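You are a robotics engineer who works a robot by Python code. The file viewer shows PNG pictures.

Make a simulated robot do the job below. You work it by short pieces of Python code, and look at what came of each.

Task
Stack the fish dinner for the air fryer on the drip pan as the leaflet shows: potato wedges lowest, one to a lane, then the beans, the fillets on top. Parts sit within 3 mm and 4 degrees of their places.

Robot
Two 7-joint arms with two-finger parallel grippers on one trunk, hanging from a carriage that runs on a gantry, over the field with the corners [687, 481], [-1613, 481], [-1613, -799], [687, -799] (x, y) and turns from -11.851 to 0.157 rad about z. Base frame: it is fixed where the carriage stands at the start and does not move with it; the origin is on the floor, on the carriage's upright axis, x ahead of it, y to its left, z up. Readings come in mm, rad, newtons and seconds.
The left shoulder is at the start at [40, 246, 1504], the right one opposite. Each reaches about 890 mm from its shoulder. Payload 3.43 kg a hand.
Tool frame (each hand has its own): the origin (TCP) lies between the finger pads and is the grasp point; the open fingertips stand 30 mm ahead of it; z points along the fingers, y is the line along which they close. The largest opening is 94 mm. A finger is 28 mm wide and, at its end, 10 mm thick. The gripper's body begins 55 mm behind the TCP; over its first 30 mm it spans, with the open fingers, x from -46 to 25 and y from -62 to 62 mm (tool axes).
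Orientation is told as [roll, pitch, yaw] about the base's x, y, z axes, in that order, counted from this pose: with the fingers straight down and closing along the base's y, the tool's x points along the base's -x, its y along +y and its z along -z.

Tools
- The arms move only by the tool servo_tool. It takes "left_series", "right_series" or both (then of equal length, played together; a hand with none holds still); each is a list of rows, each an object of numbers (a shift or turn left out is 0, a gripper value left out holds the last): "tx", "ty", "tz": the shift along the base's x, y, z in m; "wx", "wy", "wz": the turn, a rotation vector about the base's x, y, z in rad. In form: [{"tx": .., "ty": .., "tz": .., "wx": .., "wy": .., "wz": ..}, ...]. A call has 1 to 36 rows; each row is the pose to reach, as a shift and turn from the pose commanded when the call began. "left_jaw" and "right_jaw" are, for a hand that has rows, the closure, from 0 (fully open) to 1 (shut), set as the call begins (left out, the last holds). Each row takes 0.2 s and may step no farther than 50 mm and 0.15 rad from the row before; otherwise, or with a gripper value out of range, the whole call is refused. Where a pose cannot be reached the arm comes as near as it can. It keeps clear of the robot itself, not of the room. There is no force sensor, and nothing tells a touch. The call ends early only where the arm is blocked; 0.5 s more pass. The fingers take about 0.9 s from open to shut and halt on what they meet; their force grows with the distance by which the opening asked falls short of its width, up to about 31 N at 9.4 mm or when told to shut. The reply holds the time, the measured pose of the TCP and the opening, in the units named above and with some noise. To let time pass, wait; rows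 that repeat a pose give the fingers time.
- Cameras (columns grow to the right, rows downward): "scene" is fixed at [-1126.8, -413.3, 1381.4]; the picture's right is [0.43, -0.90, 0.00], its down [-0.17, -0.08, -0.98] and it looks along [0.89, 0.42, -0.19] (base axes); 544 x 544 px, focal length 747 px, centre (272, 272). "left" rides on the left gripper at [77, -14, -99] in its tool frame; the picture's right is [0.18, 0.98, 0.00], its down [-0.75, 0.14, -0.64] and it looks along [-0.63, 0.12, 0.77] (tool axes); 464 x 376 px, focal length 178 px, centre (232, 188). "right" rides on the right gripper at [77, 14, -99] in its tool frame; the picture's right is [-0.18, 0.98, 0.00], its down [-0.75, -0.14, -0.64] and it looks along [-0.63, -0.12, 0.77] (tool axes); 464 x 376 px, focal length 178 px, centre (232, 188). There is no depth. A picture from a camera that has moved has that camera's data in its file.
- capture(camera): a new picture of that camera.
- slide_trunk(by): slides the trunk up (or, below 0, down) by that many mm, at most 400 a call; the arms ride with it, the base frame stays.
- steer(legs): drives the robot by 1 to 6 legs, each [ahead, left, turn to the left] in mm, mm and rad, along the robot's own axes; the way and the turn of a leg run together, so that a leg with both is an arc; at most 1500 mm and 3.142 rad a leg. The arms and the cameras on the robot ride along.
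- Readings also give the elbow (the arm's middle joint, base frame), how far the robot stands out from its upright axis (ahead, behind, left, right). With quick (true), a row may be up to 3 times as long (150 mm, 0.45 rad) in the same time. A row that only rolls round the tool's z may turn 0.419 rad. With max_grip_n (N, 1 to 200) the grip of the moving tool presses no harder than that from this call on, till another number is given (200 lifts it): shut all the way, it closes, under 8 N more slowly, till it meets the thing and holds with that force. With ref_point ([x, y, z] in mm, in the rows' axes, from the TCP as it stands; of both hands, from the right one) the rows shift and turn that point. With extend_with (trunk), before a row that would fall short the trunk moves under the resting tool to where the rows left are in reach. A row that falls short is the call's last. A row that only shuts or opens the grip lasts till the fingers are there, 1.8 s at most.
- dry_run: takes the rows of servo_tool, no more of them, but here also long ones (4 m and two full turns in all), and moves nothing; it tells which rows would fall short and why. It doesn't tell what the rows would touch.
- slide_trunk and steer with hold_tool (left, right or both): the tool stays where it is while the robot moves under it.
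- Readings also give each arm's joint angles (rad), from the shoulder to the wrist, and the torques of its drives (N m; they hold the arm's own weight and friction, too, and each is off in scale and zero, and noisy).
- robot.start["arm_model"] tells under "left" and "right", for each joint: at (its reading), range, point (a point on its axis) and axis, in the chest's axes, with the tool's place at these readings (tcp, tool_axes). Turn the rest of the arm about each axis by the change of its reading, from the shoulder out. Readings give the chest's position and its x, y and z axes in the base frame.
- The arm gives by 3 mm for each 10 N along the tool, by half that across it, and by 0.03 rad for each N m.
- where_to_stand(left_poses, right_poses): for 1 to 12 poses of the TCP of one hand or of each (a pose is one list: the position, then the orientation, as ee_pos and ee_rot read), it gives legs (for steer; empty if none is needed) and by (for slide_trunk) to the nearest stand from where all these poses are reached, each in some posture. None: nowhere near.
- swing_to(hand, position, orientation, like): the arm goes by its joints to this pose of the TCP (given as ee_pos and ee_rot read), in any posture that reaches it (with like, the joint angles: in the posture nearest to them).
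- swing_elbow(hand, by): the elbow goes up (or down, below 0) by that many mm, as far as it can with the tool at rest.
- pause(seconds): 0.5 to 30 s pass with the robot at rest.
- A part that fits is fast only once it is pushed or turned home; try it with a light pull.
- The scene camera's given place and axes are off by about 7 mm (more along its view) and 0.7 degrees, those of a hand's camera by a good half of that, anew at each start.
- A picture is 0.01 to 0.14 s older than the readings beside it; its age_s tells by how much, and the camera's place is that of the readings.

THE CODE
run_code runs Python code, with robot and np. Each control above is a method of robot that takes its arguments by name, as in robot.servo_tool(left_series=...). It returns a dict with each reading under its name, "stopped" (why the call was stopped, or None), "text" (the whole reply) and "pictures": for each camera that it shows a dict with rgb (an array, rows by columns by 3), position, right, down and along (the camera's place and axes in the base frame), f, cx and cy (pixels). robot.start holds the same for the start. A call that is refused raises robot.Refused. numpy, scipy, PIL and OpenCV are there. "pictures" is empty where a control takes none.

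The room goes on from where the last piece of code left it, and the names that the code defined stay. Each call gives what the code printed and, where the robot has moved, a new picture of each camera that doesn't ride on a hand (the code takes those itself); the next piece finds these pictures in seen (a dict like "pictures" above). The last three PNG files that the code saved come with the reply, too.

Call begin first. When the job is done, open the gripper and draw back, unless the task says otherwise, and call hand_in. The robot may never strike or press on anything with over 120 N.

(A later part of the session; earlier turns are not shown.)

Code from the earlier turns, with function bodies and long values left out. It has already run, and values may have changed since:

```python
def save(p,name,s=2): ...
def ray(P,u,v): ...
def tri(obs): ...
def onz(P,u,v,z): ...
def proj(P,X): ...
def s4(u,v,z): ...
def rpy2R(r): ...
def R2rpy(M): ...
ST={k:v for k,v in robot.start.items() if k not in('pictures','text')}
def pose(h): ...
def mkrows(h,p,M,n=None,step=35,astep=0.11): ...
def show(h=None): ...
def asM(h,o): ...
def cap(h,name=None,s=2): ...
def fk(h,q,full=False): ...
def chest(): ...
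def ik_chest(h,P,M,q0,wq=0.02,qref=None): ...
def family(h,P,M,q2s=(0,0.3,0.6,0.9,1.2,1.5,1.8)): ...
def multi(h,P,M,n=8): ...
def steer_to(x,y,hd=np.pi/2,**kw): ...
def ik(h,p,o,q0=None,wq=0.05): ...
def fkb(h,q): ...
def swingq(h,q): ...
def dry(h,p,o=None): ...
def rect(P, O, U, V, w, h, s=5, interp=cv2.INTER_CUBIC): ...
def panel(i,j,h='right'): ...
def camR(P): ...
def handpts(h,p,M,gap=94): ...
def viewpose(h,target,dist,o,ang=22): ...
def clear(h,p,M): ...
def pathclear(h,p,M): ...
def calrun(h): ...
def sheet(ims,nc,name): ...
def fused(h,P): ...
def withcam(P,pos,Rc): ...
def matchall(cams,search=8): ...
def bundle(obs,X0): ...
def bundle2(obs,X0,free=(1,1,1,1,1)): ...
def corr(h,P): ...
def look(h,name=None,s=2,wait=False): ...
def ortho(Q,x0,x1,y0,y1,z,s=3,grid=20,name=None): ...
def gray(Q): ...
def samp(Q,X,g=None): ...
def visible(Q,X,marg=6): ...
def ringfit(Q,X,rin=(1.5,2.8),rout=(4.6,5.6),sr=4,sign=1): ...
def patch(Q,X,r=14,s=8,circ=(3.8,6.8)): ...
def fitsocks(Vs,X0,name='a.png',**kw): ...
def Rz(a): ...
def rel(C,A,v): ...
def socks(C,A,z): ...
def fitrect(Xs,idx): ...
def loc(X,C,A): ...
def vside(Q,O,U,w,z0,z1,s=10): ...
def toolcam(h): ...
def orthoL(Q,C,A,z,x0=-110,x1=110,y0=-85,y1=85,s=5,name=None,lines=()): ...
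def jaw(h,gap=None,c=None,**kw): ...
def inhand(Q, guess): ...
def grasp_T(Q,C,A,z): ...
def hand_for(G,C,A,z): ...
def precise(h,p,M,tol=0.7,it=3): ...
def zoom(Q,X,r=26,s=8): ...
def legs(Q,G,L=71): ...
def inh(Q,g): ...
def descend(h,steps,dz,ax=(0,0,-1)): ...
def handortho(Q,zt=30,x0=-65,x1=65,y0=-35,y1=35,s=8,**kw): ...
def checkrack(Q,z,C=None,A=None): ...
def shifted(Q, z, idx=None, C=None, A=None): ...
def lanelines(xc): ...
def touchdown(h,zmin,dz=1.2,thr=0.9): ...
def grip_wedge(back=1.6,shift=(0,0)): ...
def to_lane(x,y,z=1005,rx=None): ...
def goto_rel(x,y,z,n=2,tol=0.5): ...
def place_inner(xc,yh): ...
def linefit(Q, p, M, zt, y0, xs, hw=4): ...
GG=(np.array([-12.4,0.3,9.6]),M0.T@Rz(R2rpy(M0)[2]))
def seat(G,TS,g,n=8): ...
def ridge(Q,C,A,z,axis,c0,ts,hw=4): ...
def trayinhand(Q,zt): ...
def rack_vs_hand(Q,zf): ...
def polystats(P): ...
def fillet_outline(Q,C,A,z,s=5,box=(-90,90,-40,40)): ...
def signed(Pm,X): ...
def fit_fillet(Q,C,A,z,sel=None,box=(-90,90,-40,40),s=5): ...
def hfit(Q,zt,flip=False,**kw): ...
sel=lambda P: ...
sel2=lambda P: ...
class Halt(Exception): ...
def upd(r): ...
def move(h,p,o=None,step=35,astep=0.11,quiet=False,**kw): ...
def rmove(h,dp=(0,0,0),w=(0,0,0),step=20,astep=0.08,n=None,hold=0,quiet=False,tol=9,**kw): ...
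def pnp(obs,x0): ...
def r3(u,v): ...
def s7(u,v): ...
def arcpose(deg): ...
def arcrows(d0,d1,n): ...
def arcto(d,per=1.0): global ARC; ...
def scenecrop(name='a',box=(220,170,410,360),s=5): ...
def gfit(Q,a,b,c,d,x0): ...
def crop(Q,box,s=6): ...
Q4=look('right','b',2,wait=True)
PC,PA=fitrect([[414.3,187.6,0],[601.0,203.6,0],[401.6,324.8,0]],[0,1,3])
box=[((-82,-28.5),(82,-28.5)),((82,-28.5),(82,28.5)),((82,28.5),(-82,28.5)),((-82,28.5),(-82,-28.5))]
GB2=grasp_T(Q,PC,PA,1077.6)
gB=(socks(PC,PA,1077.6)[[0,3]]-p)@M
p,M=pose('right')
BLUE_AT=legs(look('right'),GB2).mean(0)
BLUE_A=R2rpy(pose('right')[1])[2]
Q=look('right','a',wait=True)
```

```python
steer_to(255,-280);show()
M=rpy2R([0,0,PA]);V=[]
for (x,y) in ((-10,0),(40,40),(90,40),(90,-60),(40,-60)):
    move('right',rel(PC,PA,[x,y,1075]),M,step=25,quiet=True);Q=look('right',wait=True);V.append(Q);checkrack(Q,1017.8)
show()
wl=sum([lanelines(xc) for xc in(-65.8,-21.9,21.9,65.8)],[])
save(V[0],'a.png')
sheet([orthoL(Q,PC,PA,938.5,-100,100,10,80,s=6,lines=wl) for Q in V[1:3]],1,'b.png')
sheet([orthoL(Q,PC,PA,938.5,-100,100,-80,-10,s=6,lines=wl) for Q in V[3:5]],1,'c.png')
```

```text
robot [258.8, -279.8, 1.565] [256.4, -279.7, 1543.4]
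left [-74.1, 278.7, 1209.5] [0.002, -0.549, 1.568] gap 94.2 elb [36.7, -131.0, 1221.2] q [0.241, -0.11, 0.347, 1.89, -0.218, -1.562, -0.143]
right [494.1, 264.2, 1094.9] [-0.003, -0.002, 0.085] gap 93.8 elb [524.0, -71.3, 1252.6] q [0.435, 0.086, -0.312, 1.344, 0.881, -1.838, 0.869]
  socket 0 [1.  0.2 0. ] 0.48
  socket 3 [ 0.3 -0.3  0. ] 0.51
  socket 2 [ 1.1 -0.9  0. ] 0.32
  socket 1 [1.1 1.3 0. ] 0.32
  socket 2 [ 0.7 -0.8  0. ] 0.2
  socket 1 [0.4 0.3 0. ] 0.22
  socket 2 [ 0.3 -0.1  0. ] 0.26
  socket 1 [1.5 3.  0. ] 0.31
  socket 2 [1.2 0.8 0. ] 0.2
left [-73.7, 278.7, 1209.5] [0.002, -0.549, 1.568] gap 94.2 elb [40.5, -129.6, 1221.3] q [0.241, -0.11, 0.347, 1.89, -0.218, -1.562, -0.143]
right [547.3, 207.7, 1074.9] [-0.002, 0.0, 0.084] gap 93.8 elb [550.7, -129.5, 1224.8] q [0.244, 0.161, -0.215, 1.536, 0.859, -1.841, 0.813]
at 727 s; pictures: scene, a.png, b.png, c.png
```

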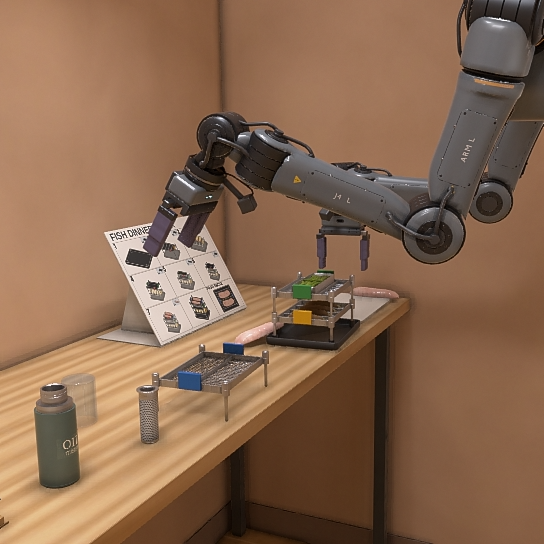

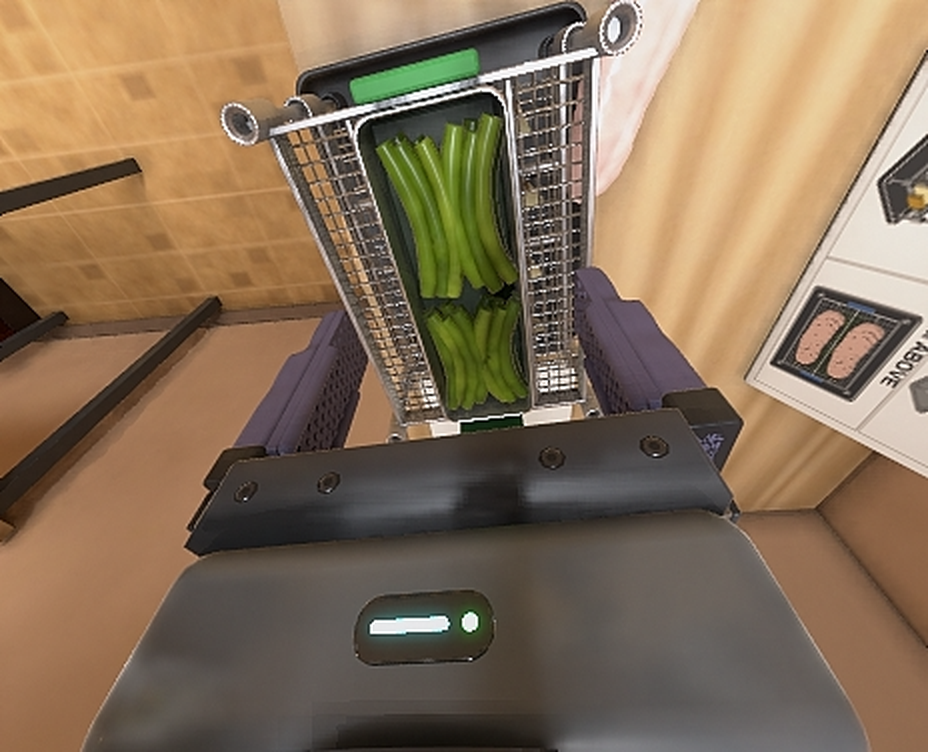

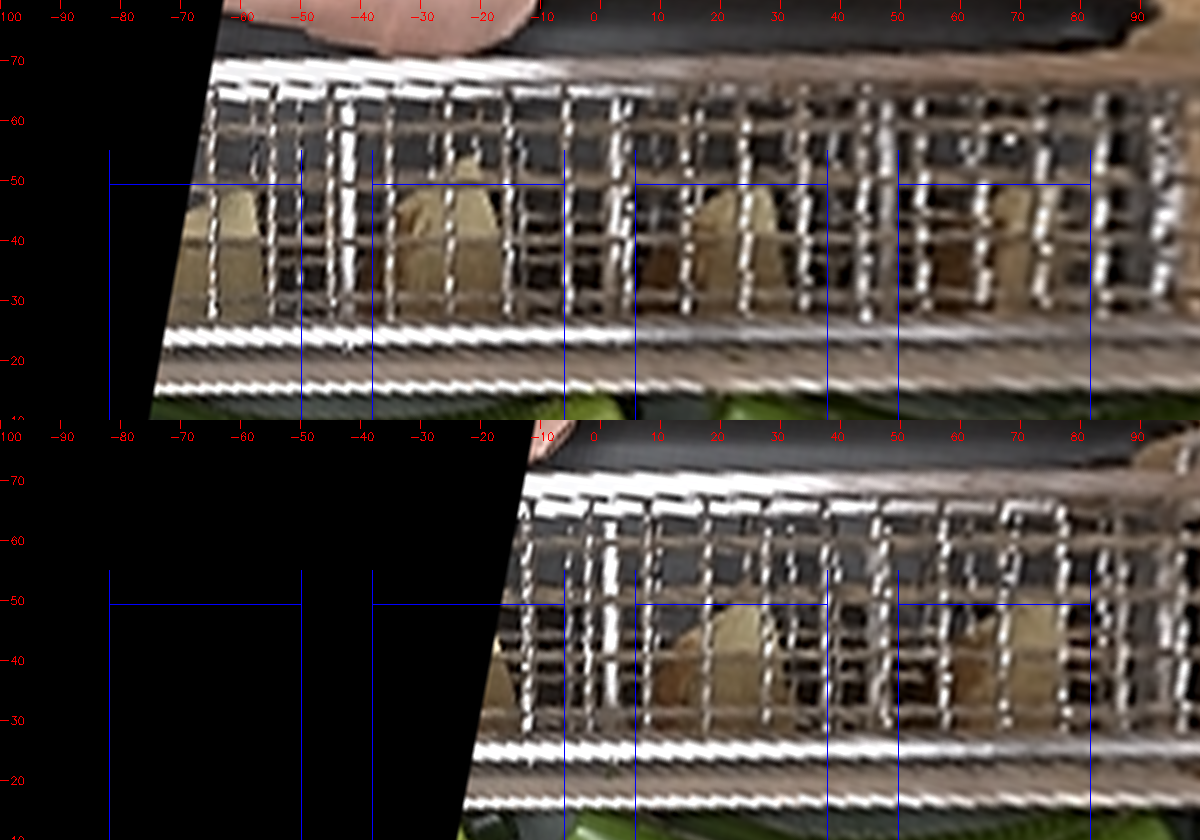

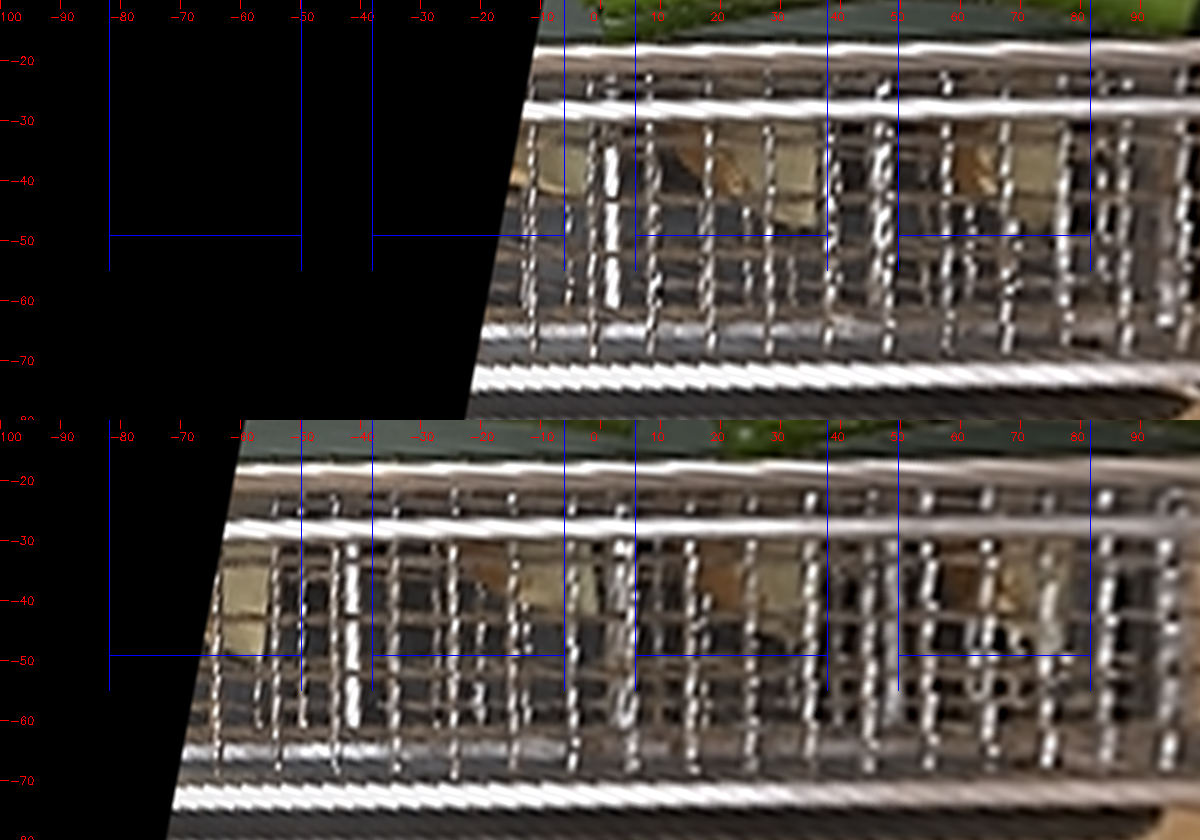

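```python
Q=V[0]
print([ridge(Q,PC,PA,1025,0,y,np.arange(-66,40,8),hw=3) for y in(-27,29.5)],ridge(Q,PC,PA,1025,1,-86,np.arange(-16,17,8),hw=2.5))
orthoL(Q,PC,PA,1025,-110,110,-50,50,s=5,lines=box,name='a')
jaw('right',gap=78)
move('right',rel(PC,PA,[-5.5,1.2,1075]),M,step=25)
Q=precise('right',rel(PC,PA,[-5.5,1.2,1062]),M)
trayinhand(Q,Q['hand'][0][2]-1025);save(Q,'b.png')
```

```text
[(np.float64(-0.0059), np.float64(-26.66), np.float64(0.6)), (np.float64(-0.0083), np.float64(30.49), np.float64(0.53))] (np.float64(-0.0057), np.float64(-86.86), np.float64(0.23))
right gap 77.7
right [495.7, 264.2, 1074.4] [-0.004, 0.0, 0.084] gap 77.7 elb [515.4, -77.2, 1244.3] q [0.415, 0.047, -0.253, 1.304, 0.831, -1.765, 0.876]
err [-0.5  0.   0.6] [ 0.0037  0.004  -0.0014]
[(np.float64(0.0056), np.float64(-27.08), np.float64(0.03)), (np.float64(0.0016), np.float64(29.46), np.float64(0.25))] [(np.float64(0.0213), np.float64(-80.79), np.float64(0.45))]
at 732 s; pictures: scene, a.png, b.png
```

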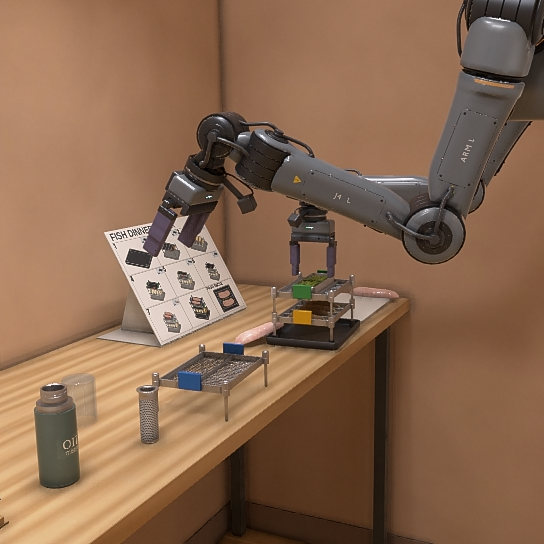

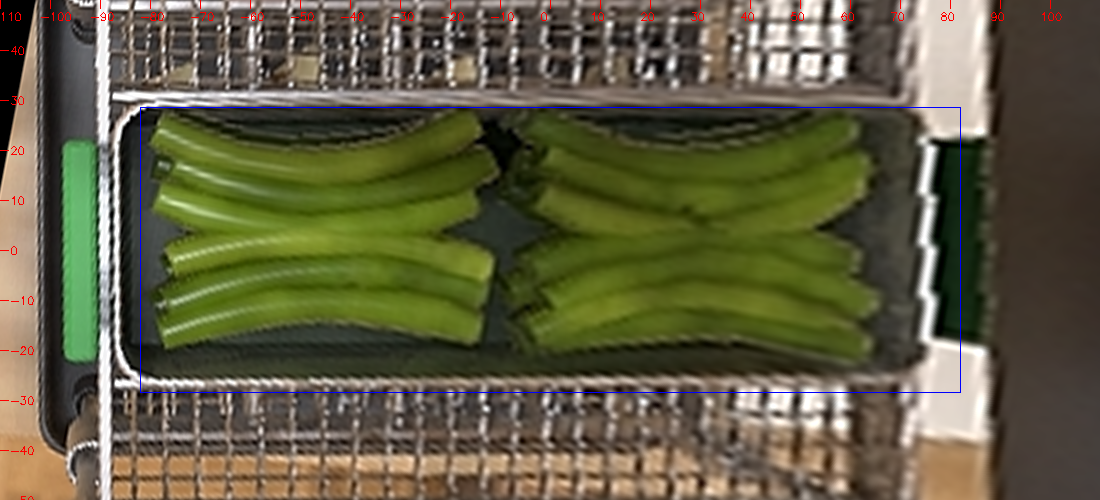

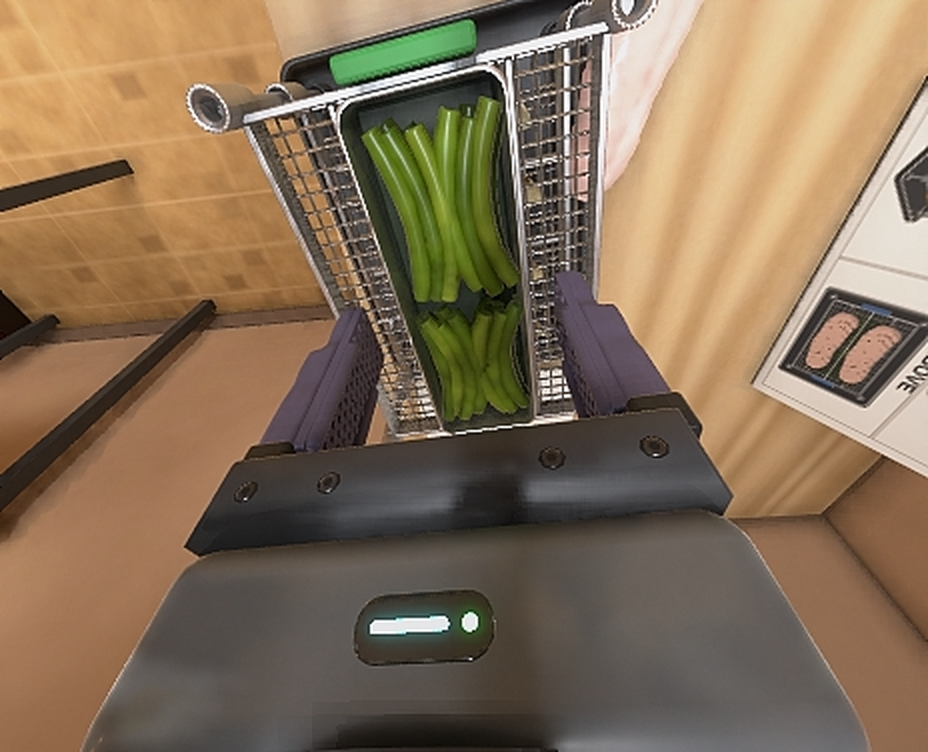

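```python
rmove('right',Rz(PA)@[1.0,1.0,-20],step=5)
Q=look('right',wait=True);print(loc(Q['hand'][0],PC,PA));trayinhand(Q,Q['hand'][0][2]-1025)
jaw('right',c=1.0,max_grip_n=12);upd(robot.pause(seconds=0.6));print(ST['right_finger_gap'])
Q=look('right');ZT=Q['hand'][0][2]-1025;print(ZT);trayinhand(Q,ZT)
rmove('right',Rz(PA)@[1.5,-0.7,8],step=2,quiet=True);rmove('right',Rz(PA)@[2,0,45],step=7)
Q=look('right','a',wait=True);trayinhand(Q,ZT);checkrack(Q,1017.8);scenecrop('c')
```

```text
right [496.5, 266.2, 1042.3] [0.004, 0.003, 0.086] gap 77.7 elb [490.3, -76.2, 1245.5] q [0.408, -0.023, -0.157, 1.21, 0.798, -1.63, 0.838]
[  -5.6    2.6 1043.1]
[(np.float64(0.0047), np.float64(-28.95), np.float64(0.02)), (np.float64(-0.0024), np.float64(27.7), np.float64(0.12))] [(np.float64(0.0077), np.float64(-81.15), np.float64(0.49))]
right gap 57.5
57.5
18.057650139889347
[(np.float64(0.0041), np.float64(-27.46), np.float64(0.02)), (np.float64(0.0028), np.float64(28.55), np.float64(0.05))] [(np.float64(0.013), np.float64(-81.12), np.float64(0.48))]
right [499.2, 266.7, 1092.5] [0.004, 0.003, 0.086] gap 57.5 elb [520.4, -72.9, 1249.3] q [0.424, 0.077, -0.274, 1.349, 0.834, -1.817, 0.887]
[(np.float64(-0.004), np.float64(-27.92), np.float64(0.09)), (np.float64(0.0083), np.float64(28.71), np.float64(0.05))] [(np.float64(0.0452), np.float64(-81.64), np.float64(0.48))]
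  socket 0 [1.6 1.6 0. ] 0.46
  socket 1 [-3.5  2.5  0. ] 0.09
at 741 s; pictures: scene, a.png, c.png
```

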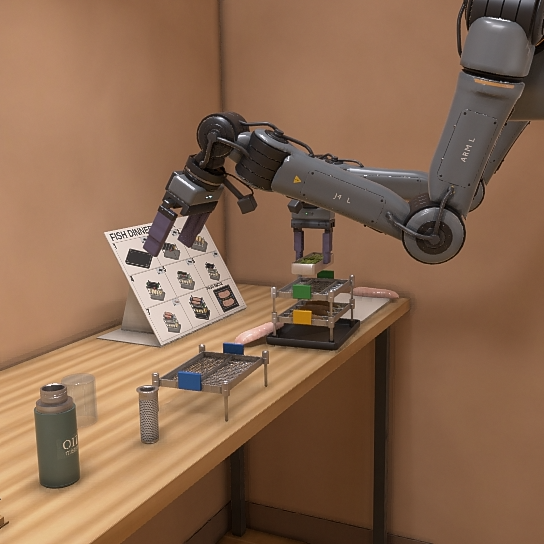

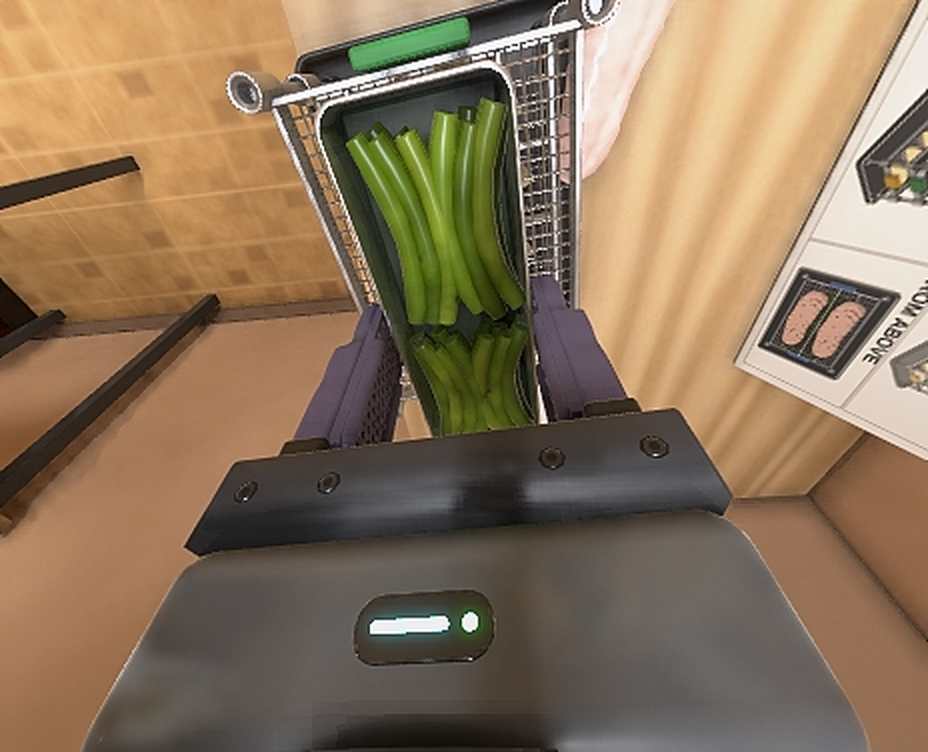

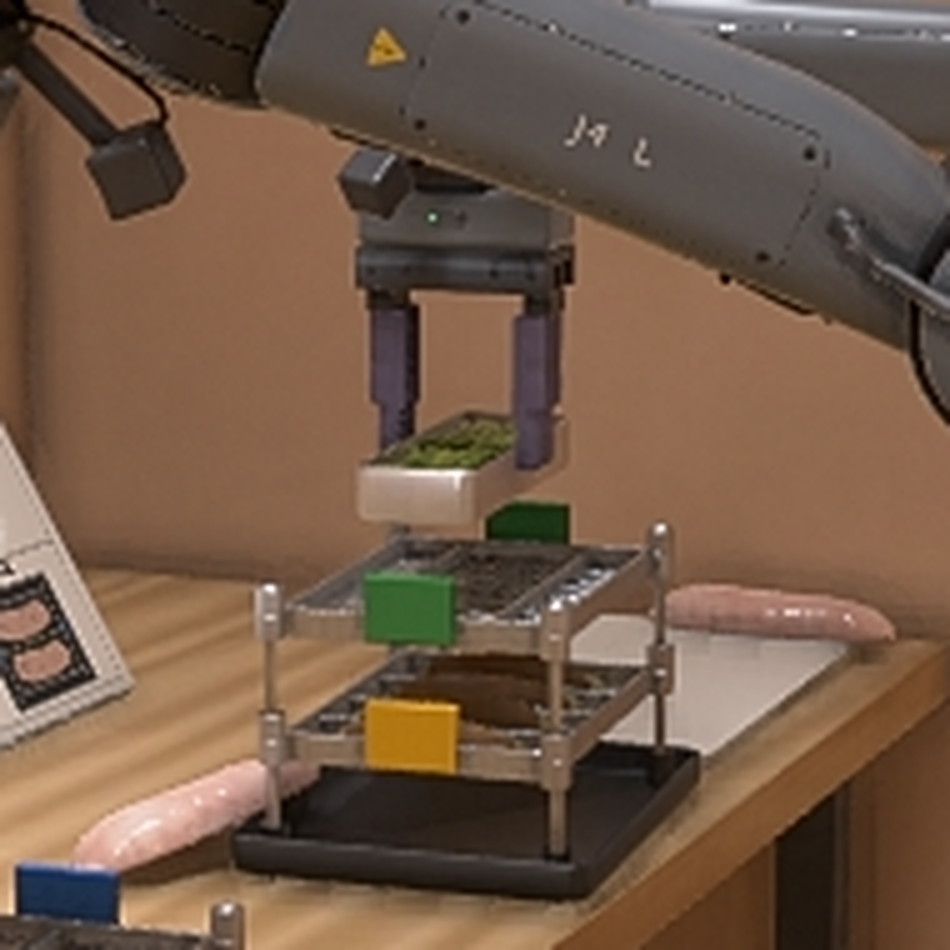

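```python
steer_to(490,-280);show()
move('right',[765,266,1075],[0,0,0.04],step=10)
Q=look('right','a',wait=True);trayinhand(Q,ZT)
```

```text
robot [491.1, -277.8, 1.58] [492.2, -279.1, 1544.8]
left [157.6, 276.4, 1210.0] [0.001, -0.548, 1.579] gap 94.2 elb [271.9, -132.2, 1222.0] q [0.241, -0.11, 0.347, 1.89, -0.218, -1.562, -0.143]
right [729.6, 269.6, 1095.0] [0.002, 0.003, 0.095] gap 57.5 elb [753.6, -68.8, 1247.3] q [0.424, 0.077, -0.274, 1.349, 0.834, -1.817, 0.885]
right [766.5, 265.3, 1074.9] [0.007, -0.004, 0.042] gap 57.5 elb [758.2, -76.5, 1240.5] q [0.4, 0.077, -0.178, 1.318, 0.831, -1.754, 0.848]
[(np.float64(0.0012), np.float64(-27.42), np.float64(0.01)), (np.float64(0.0025), np.float64(30.58), np.float64(0.03))] [(np.float64(-0.007), np.float64(-80.15), np.float64(0.01))]
at 745 s; pictures: scene, a.png
```

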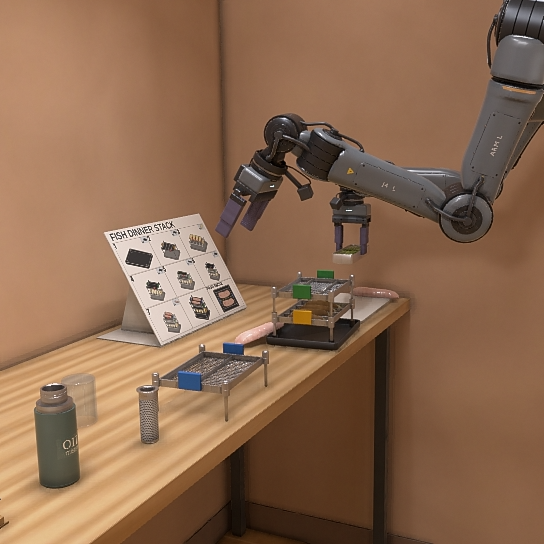

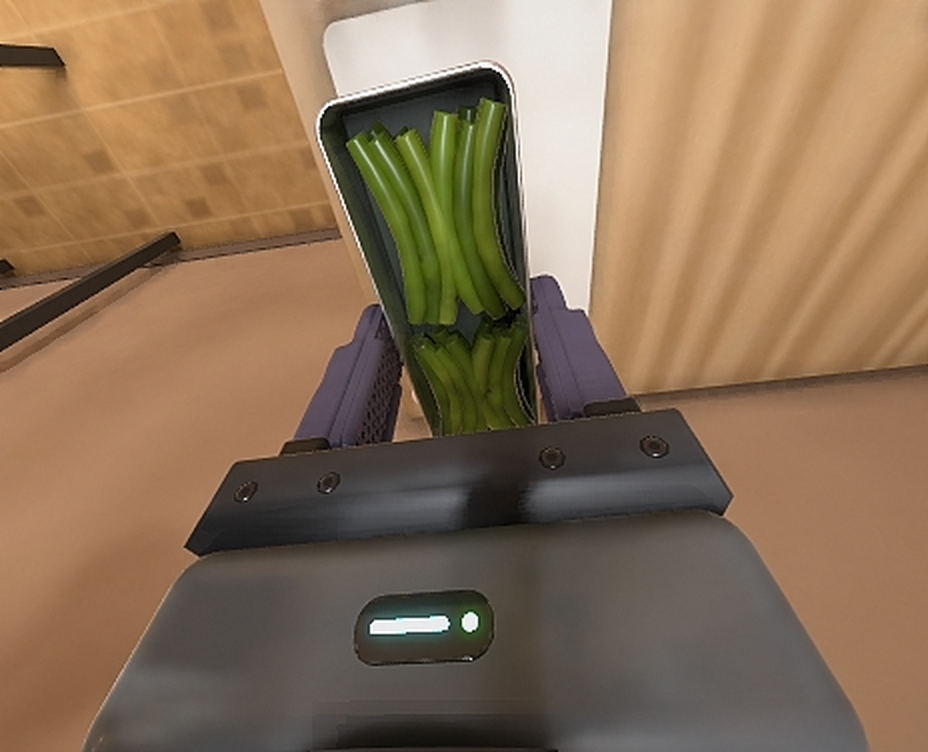

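```python
print(onz(Q,163,12,890),onz(Q,305,3,890))
p,M=pose('right');dry('right',[p[0],p[1],934],M)
rmove('right',[0,0,-(p[2]-942)],step=14)
Q=touchdown('right',933.5,dz=1.5,thr=0.8)
```

```text
[653.1 202.8 890. ] [668.8 364.8 890. ]
every row is in reach
right [764.8, 264.4, 941.5] [0.007, -0.003, 0.042] gap 57.5 elb [705.6, -59.3, 1255.6] q [0.459, -0.11, 0.178, 0.876, 0.606, -1.257, 0.84]
940.5 [764.5 265.1 940. ] [-0.81  0.22]
939.0 [764.9 264.2 937.2] [-0.92  0.17]
937.5 [765.5 263.9 936.1] [-1.43  0.37]
936.0 [765.1 264.5 935.7] [0.16 0.74]
934.5 [765.1 264.8 935.7] [1.37 1.59]
at 751 s; pictures: scene
```

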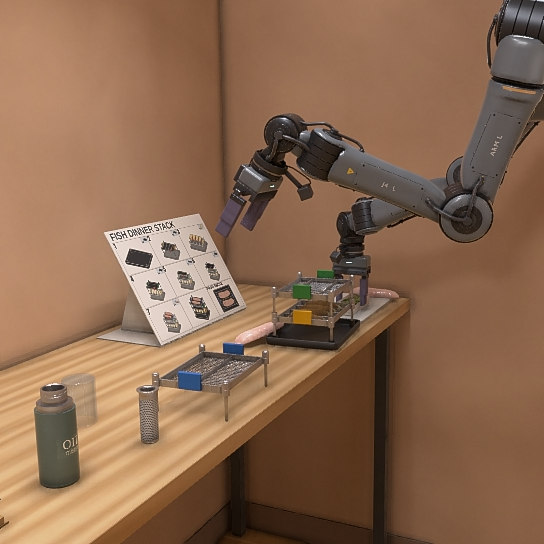

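```python
rmove('right',[0,0,2],quiet=True,hold=1)
TRAY_AT=look('right')['hand'];
jaw('right',gap=78)
rmove('right',[0,0,40],step=10)
Q=look('right','a',wait=True)
rmove('right',[0,0,105],step=15)
```

```text
right gap 78.0
right [764.1, 264.6, 975.8] [0.005, -0.001, 0.042] gap 78.0 elb [709.8, -71.4, 1249.4] q [0.429, -0.091, 0.091, 1.009, 0.696, -1.384, 0.801]
right [765.8, 266.0, 1080.0] [0.007, -0.003, 0.042] gap 78.0 elb [762.6, -76.6, 1247.2] q [0.408, 0.087, -0.201, 1.319, 0.869, -1.775, 0.829]
at 757 s; pictures: scene, a.png
```

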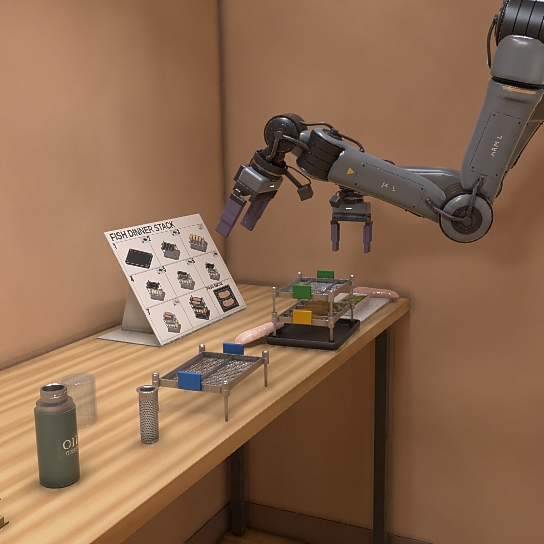

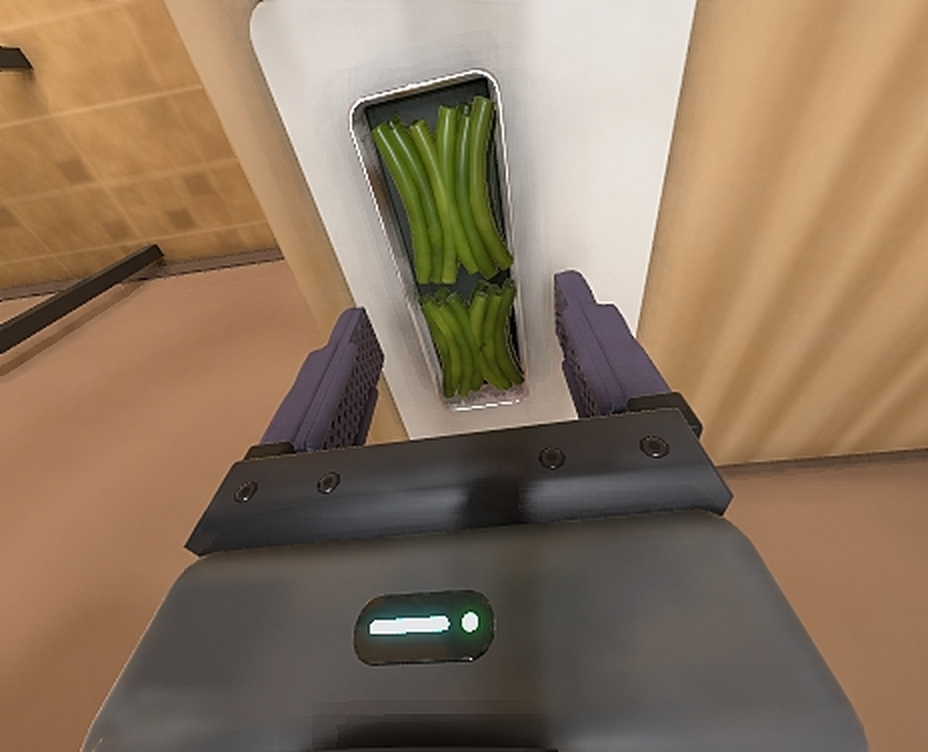

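```python
steer_to(240,-280);show()
jaw('right',gap=80)
M=rpy2R([0,0,PA])
move('right',rel(PC,PA,[-14,0,1062]),M,step=15)
Q=precise('right',rel(PC,PA,[-14,0,1050]),M);checkrack(Q,1017.8)
print([ridge(Q,PC,PA,1008.6,0,y,np.arange(-80,0,8),hw=3) for y in(-64.1,64.1)],[ridge(Q,PC,PA,1004.8,0,y,np.arange(-80,-20,8),hw=4) for y in(-31,31)])
save(Q,'a.png');print(GG)
```

```text
robot [243.6, -283.5, 1.575] [241.5, -281.4, 1544.9]
left [-90.9, 275.3, 1209.7] [0.002, -0.546, 1.575] gap 94.2 elb [22.4, -131.5, 1225.0] q [0.241, -0.11, 0.347, 1.89, -0.218, -1.562, -0.143]
right [516.2, 263.0, 1079.4] [0.004, -0.001, 0.04] gap 78.0 elb [513.0, -76.1, 1244.4] q [0.408, 0.086, -0.201, 1.319, 0.869, -1.777, 0.829]
right gap 79.8
right [487.4, 262.7, 1060.7] [0.002, 0.0, 0.087] gap 79.8 elb [490.4, -78.1, 1244.4] q [0.403, 0.03, -0.204, 1.274, 0.852, -1.71, 0.819]
err [-0.2 -1.6  1.1] [0.0012 0.0016 0.0039]
  socket 0 [ 1.7 -0.4  0. ] 0.52
  socket 3 [ 1.1 -0.5  0. ] 0.48
[(np.float64(-0.0025), np.float64(-64.07), np.float64(0.08)), (np.float64(0.0034), np.float64(63.89), np.float64(0.18))] [(np.float64(0.0123), np.float64(-31.91), np.float64(0.11)), (np.float64(0.0077), np.float64(32.74), np.float64(0.05))]
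(array([-12.4,   0.3,   9.6]), array([[-9.99998461e-01, -3.74396318e-17, -1.75451458e-03],
       [-4.07145552e-07,  9.99999973e-01,  2.32055596e-04],
       [ 1.75451453e-03,  2.32055953e-04, -9.99998434e-01]]))
at 764 s; pictures: scene, a.png
```

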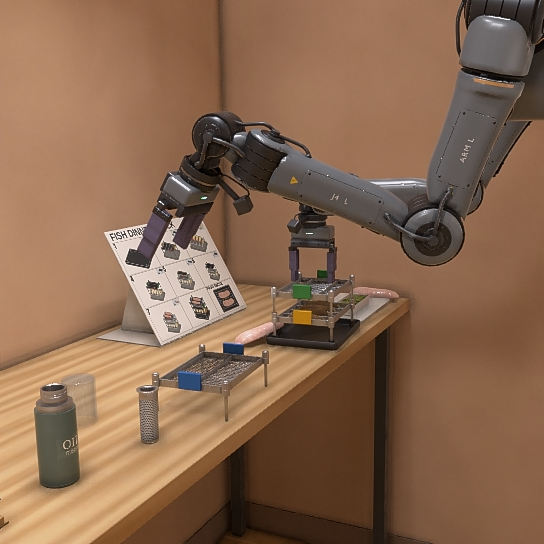

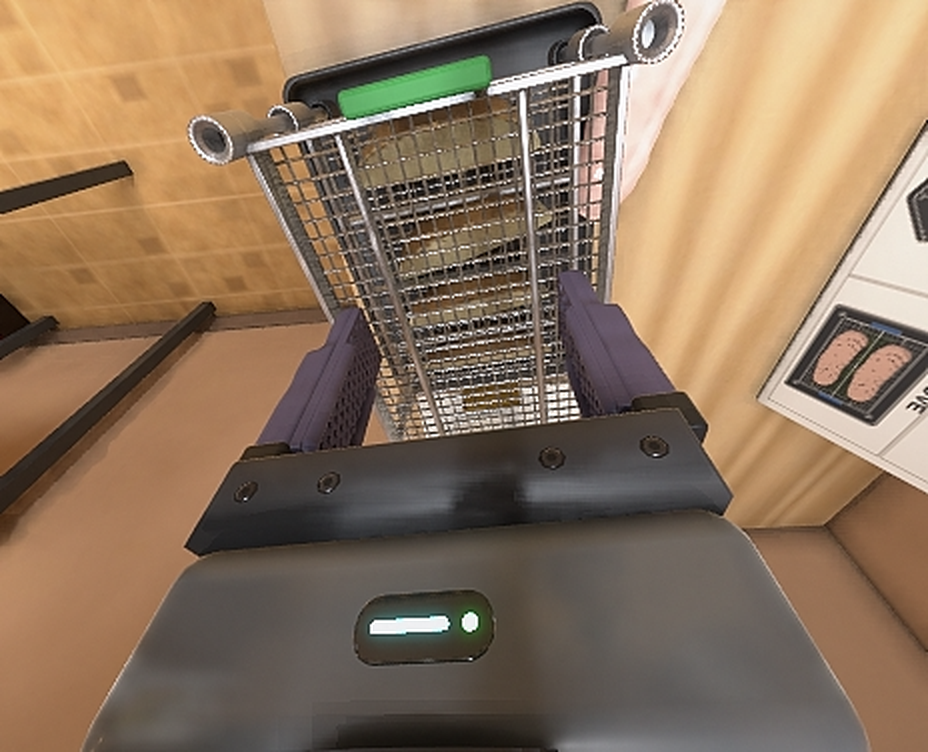

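```python
rmove('right',[1,1.5,-18],step=5)
Q=look('right',wait=True);print(loc(Q['hand'][0],PC,PA),R2rpy(Q['hand'][1]));checkrack(Q,1017.8)
Q=touchdown('right',1026)
rmove('right',[0,0,1.8],quiet=True,hold=1)
jaw('right',c=1.0,max_grip_n=28);upd(robot.pause(seconds=0.6));print(ST['right_finger_gap'])
Q=look('right');checkrack(Q,1017.8);Qs=shifted(Q,1017.8)
GG2=grasp_T(Qs,PC,PA,1017.8);print(GG2)
p,M_=Qs['hand'];gG=(socks(PC,PA,1017.8)[[0]]-p)@M_
for i in range(3):
    rmove('right',[0,0,5],step=2.5,quiet=True,hold=1);Q=look('right');print(Q['hand'][0].round(1),inh(Q,gG),ST['right_joint torques'])
save(Q,'a.png');scenecrop('c')
```

```text
right [488.8, 263.4, 1033.5] [0.003, 0.001, 0.096] gap 79.8 elb [474.2, -75.2, 1244.6] q [0.403, -0.026, -0.122, 1.194, 0.812, -1.607, 0.789]
[ -12.5    0.  1033.5] [0.00200441 0.00088814 0.09557006]
  socket 0 [2. 0. 0.] 0.49
1032.3 [ 489.   264.5 1032.4] [-0.74  0.47]
1031.1 [ 488.   265.2 1031.5] [-0.72  0.15]
1029.9 [ 488.4  264.8 1029.8] [-0.16 -0.05]
1028.7 [ 489.1  263.4 1028.4] [-0.28  0.34]
1027.5 [ 488.2  264.4 1027.4] [-0.51  0.29]
1026.3 [ 489.   265.6 1026.3] [1.53 1.01]
right gap 67.2
67.2
  socket 0 [1.2 2.3 0. ] 0.52
  socket 3 [0.9 0.7 0. ] 0.33
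(array([-14.95428285,   0.54043037,   8.63391874]), array([[-0.99996359, -0.00831076,  0.00193471],
       [-0.00830868,  0.9999649 ,  0.00107663],
       [-0.00194359,  0.00106052, -0.99999755]]))
[ 488.3  264.5 1030.3] [[0.0, 0.0, 0.0]] [23.96, -1.88, 0.38, 7.79, -0.24, 0.07, -0.01]
[ 488.3  264.5 1037.1] [[0.0, -0.0, 0.0]] [23.11, -0.97, 0.58, 7.89, -0.19, 0.11, -0.01]
[ 487.9  264.1 1042.3] [[-0.0, 0.0, 0.0]] [23.5, -1.52, 1.18, 7.34, -0.23, 0.16, 0.02]
at 774 s; pictures: scene, a.png, c.png
```

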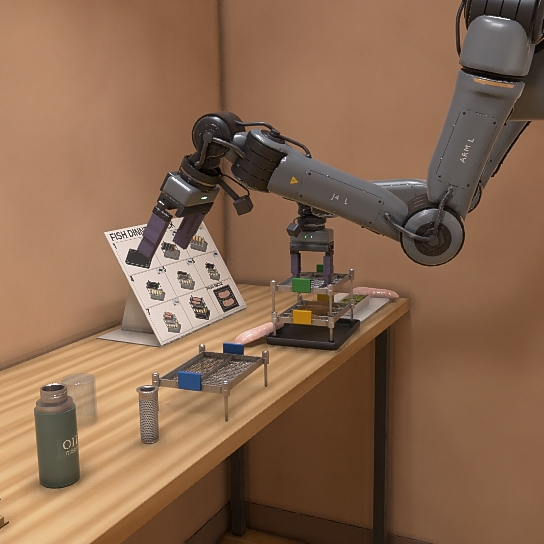

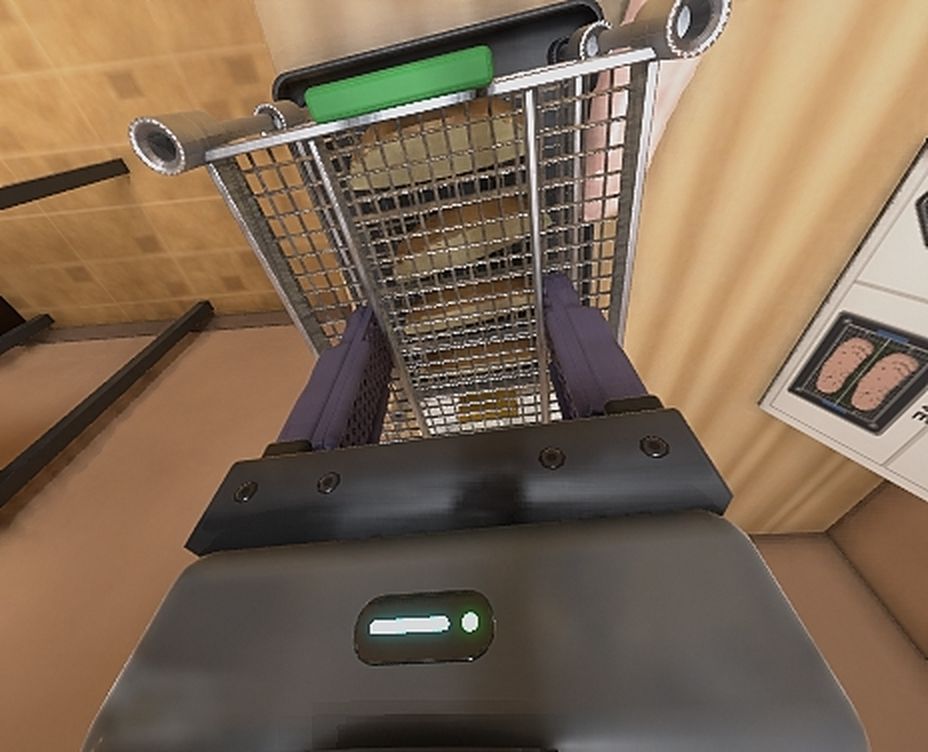

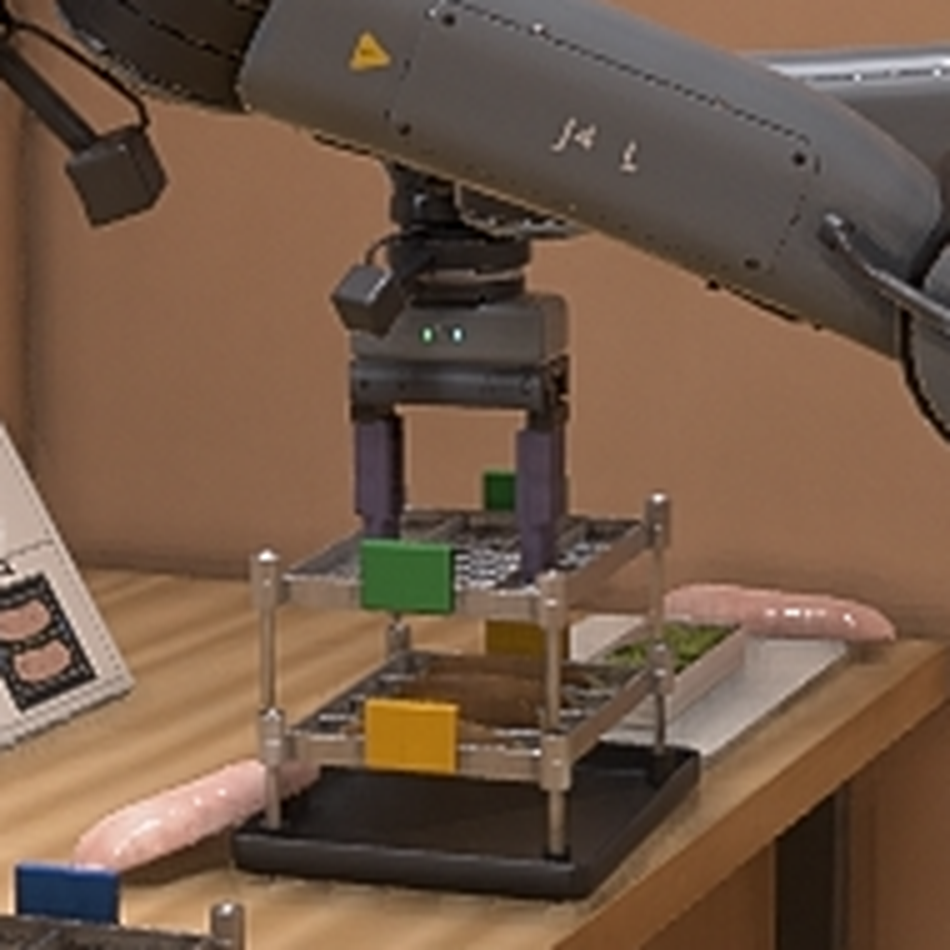

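```python
rmove('right',[0,0,38],step=7)
Q=look('right',wait=True);L_=legs(Q,GG2);print(L_.round(1),inh(Q,gG))
assert L_[:,2].min()>990
steer_to(0,-285);show()
p,M=hand_for(GG2,[258,260],0.04,1060);move('right',p,M,step=8)
Q=look('right','a',wait=True);print(legs(Q,GG2).round(1),inh(Q,gG));scenecrop('c',box=(130,230,410,430),s=4)
```

```text
right [489.5, 264.0, 1080.1] [-0.001, 0.001, 0.096] gap 67.2 elb [503.9, -74.0, 1245.4] q [0.414, 0.066, -0.246, 1.319, 0.859, -1.782, 0.831]
[[ 415.9  189.2 1001.4]
 [ 603.1  205.7 1001.5]
 [ 591.   343.2 1001.2]
 [ 403.8  326.7 1001.1]] [[-0.0, 0.0, 0.0]]
robot [1.6, -284.5, 1.567] [-0.6, -284.1, 1543.6]
left [-328.3, 275.7, 1210.1] [0.002, -0.548, 1.565] gap 94.2 elb [-220.0, -134.3, 1224.2] q [0.241, -0.11, 0.347, 1.89, -0.218, -1.562, -0.143]
right [251.4, 257.4, 1080.4] [0.001, 0.002, 0.086] gap 67.3 elb [265.1, -82.9, 1247.8] q [0.414, 0.066, -0.246, 1.319, 0.859, -1.782, 0.833]
right [243.0, 258.6, 1069.4] [-0.003, 0.001, 0.053] gap 67.3 elb [251.4, -82.3, 1246.1] q [0.415, 0.035, -0.234, 1.281, 0.869, -1.738, 0.85]
[[166.5 186.8 990.2]
 [354.4 195.3 989.9]
 [348.1 333.2 989.4]
 [160.3 324.7 989.7]] [[0.0, -0.1, 0.0]]
at 780 s; pictures: scene, a.png, c.png
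```

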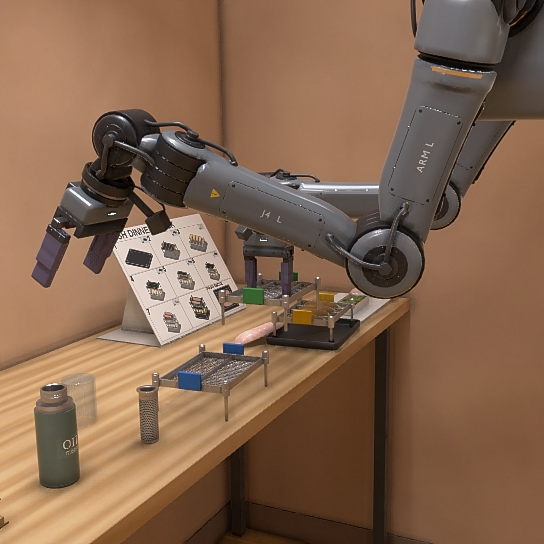

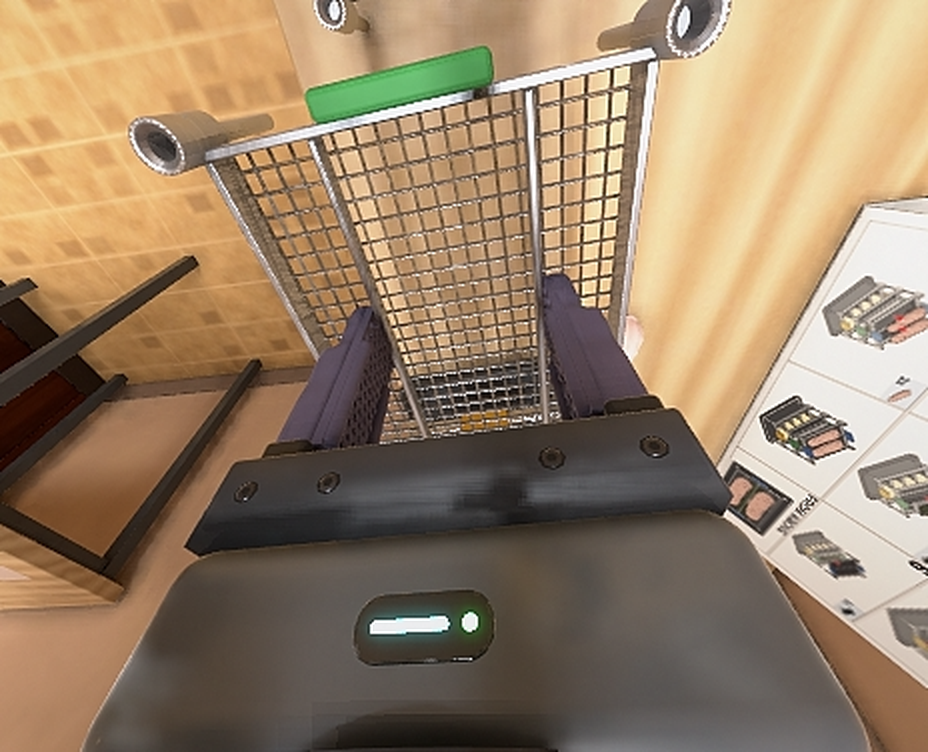

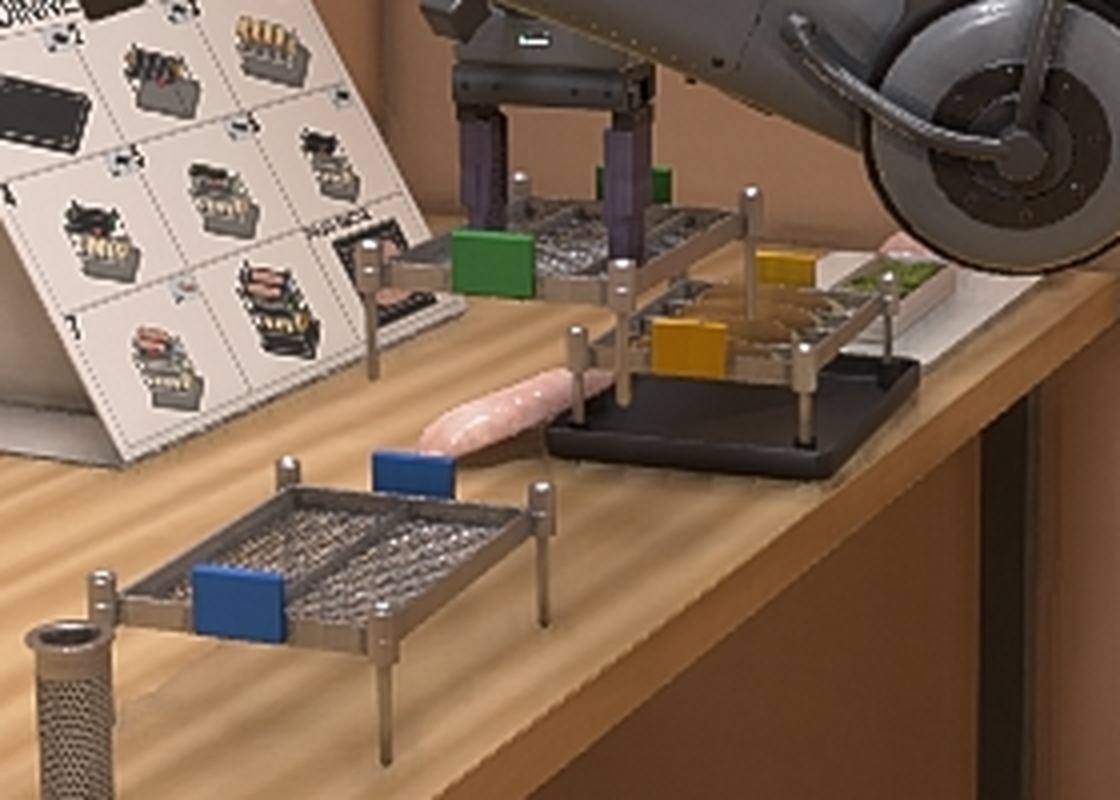

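```python
print([onz(Q4,u/2,v/2,890) for u,v in((612,68),(570,110),(550,180),(635,105))])
p,M=pose('right');rmove('right',[0,4,-(p[2]-970)],step=12)
Q=touchdown('right',958,dz=1.5,thr=0.8);print(legs(Q,GG2).round(1),inh(Q,gG))
rmove('right',[0,0,1.8],quiet=True,hold=1)
Q=look('right');GREEN_AT=legs(Q,GG2).mean(0);GREEN_A=R2rpy(Q['hand'][1])[2]-0.008
jaw('right',gap=80)
rmove('right',[0,0,35],step=8)
Q=look('right','a',wait=True);checkrack(Q,951.8,GREEN_AT,GREEN_A)
rmove('right',[0,0,40],step=20)
```

```text
[array([346.2, 391.8, 890. ]), array([368.5, 363.3, 890. ]), array([416.6, 350.7, 890. ]), array([370.1, 413.3, 890. ])]
right [243.2, 263.2, 969.9] [-0.001, 0.004, 0.045] gap 67.2 elb [205.5, -69.6, 1253.8] q [0.457, -0.127, 0.065, 0.944, 0.689, -1.349, 0.84]
968.5 [243.3 264.4 969.3] [-1.1   0.36]
967.0 [242.8 262.6 966.9] [-1.56  0.24]
965.5 [242.7 263.4 966.2] [-1.37 -0.31]
964.0 [243.4 262.3 964.5] [-0.32  0.16]
962.5 [242.8 263.4 963.3] [-0.62  0.21]
961.0 [243.2 262.3 961.6] [-0.91  0.37]
959.5 [242.4 264.9 961.8] [0.9  0.63]
958.0 [242.2 264.6 961.8] [3.31 1.03]
[[165.7 193.6 882.1]
 [353.5 200.  882.3]
 [348.8 338.  882.1]
 [160.9 331.5 881.9]] [[-0.1, -0.1, -0.0]]
right gap 80.5
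right [242.3, 261.9, 994.9] [0.0, 0.002, 0.043] gap 80.4 elb [208.6, -74.7, 1252.2] q [0.435, -0.105, -0.012, 1.04, 0.763, -1.443, 0.817]
  socket 0 [-1.  -0.1  0. ] 0.44
  socket 3 [-0.8  0.1  0. ] 0.52
right [243.7, 262.3, 1035.9] [-0.001, 0.001, 0.045] gap 80.4 elb [229.2, -78.6, 1248.1] q [0.424, -0.037, -0.134, 1.166, 0.85, -1.6, 0.808]
at 792 s; pictures: scene, a.png
```

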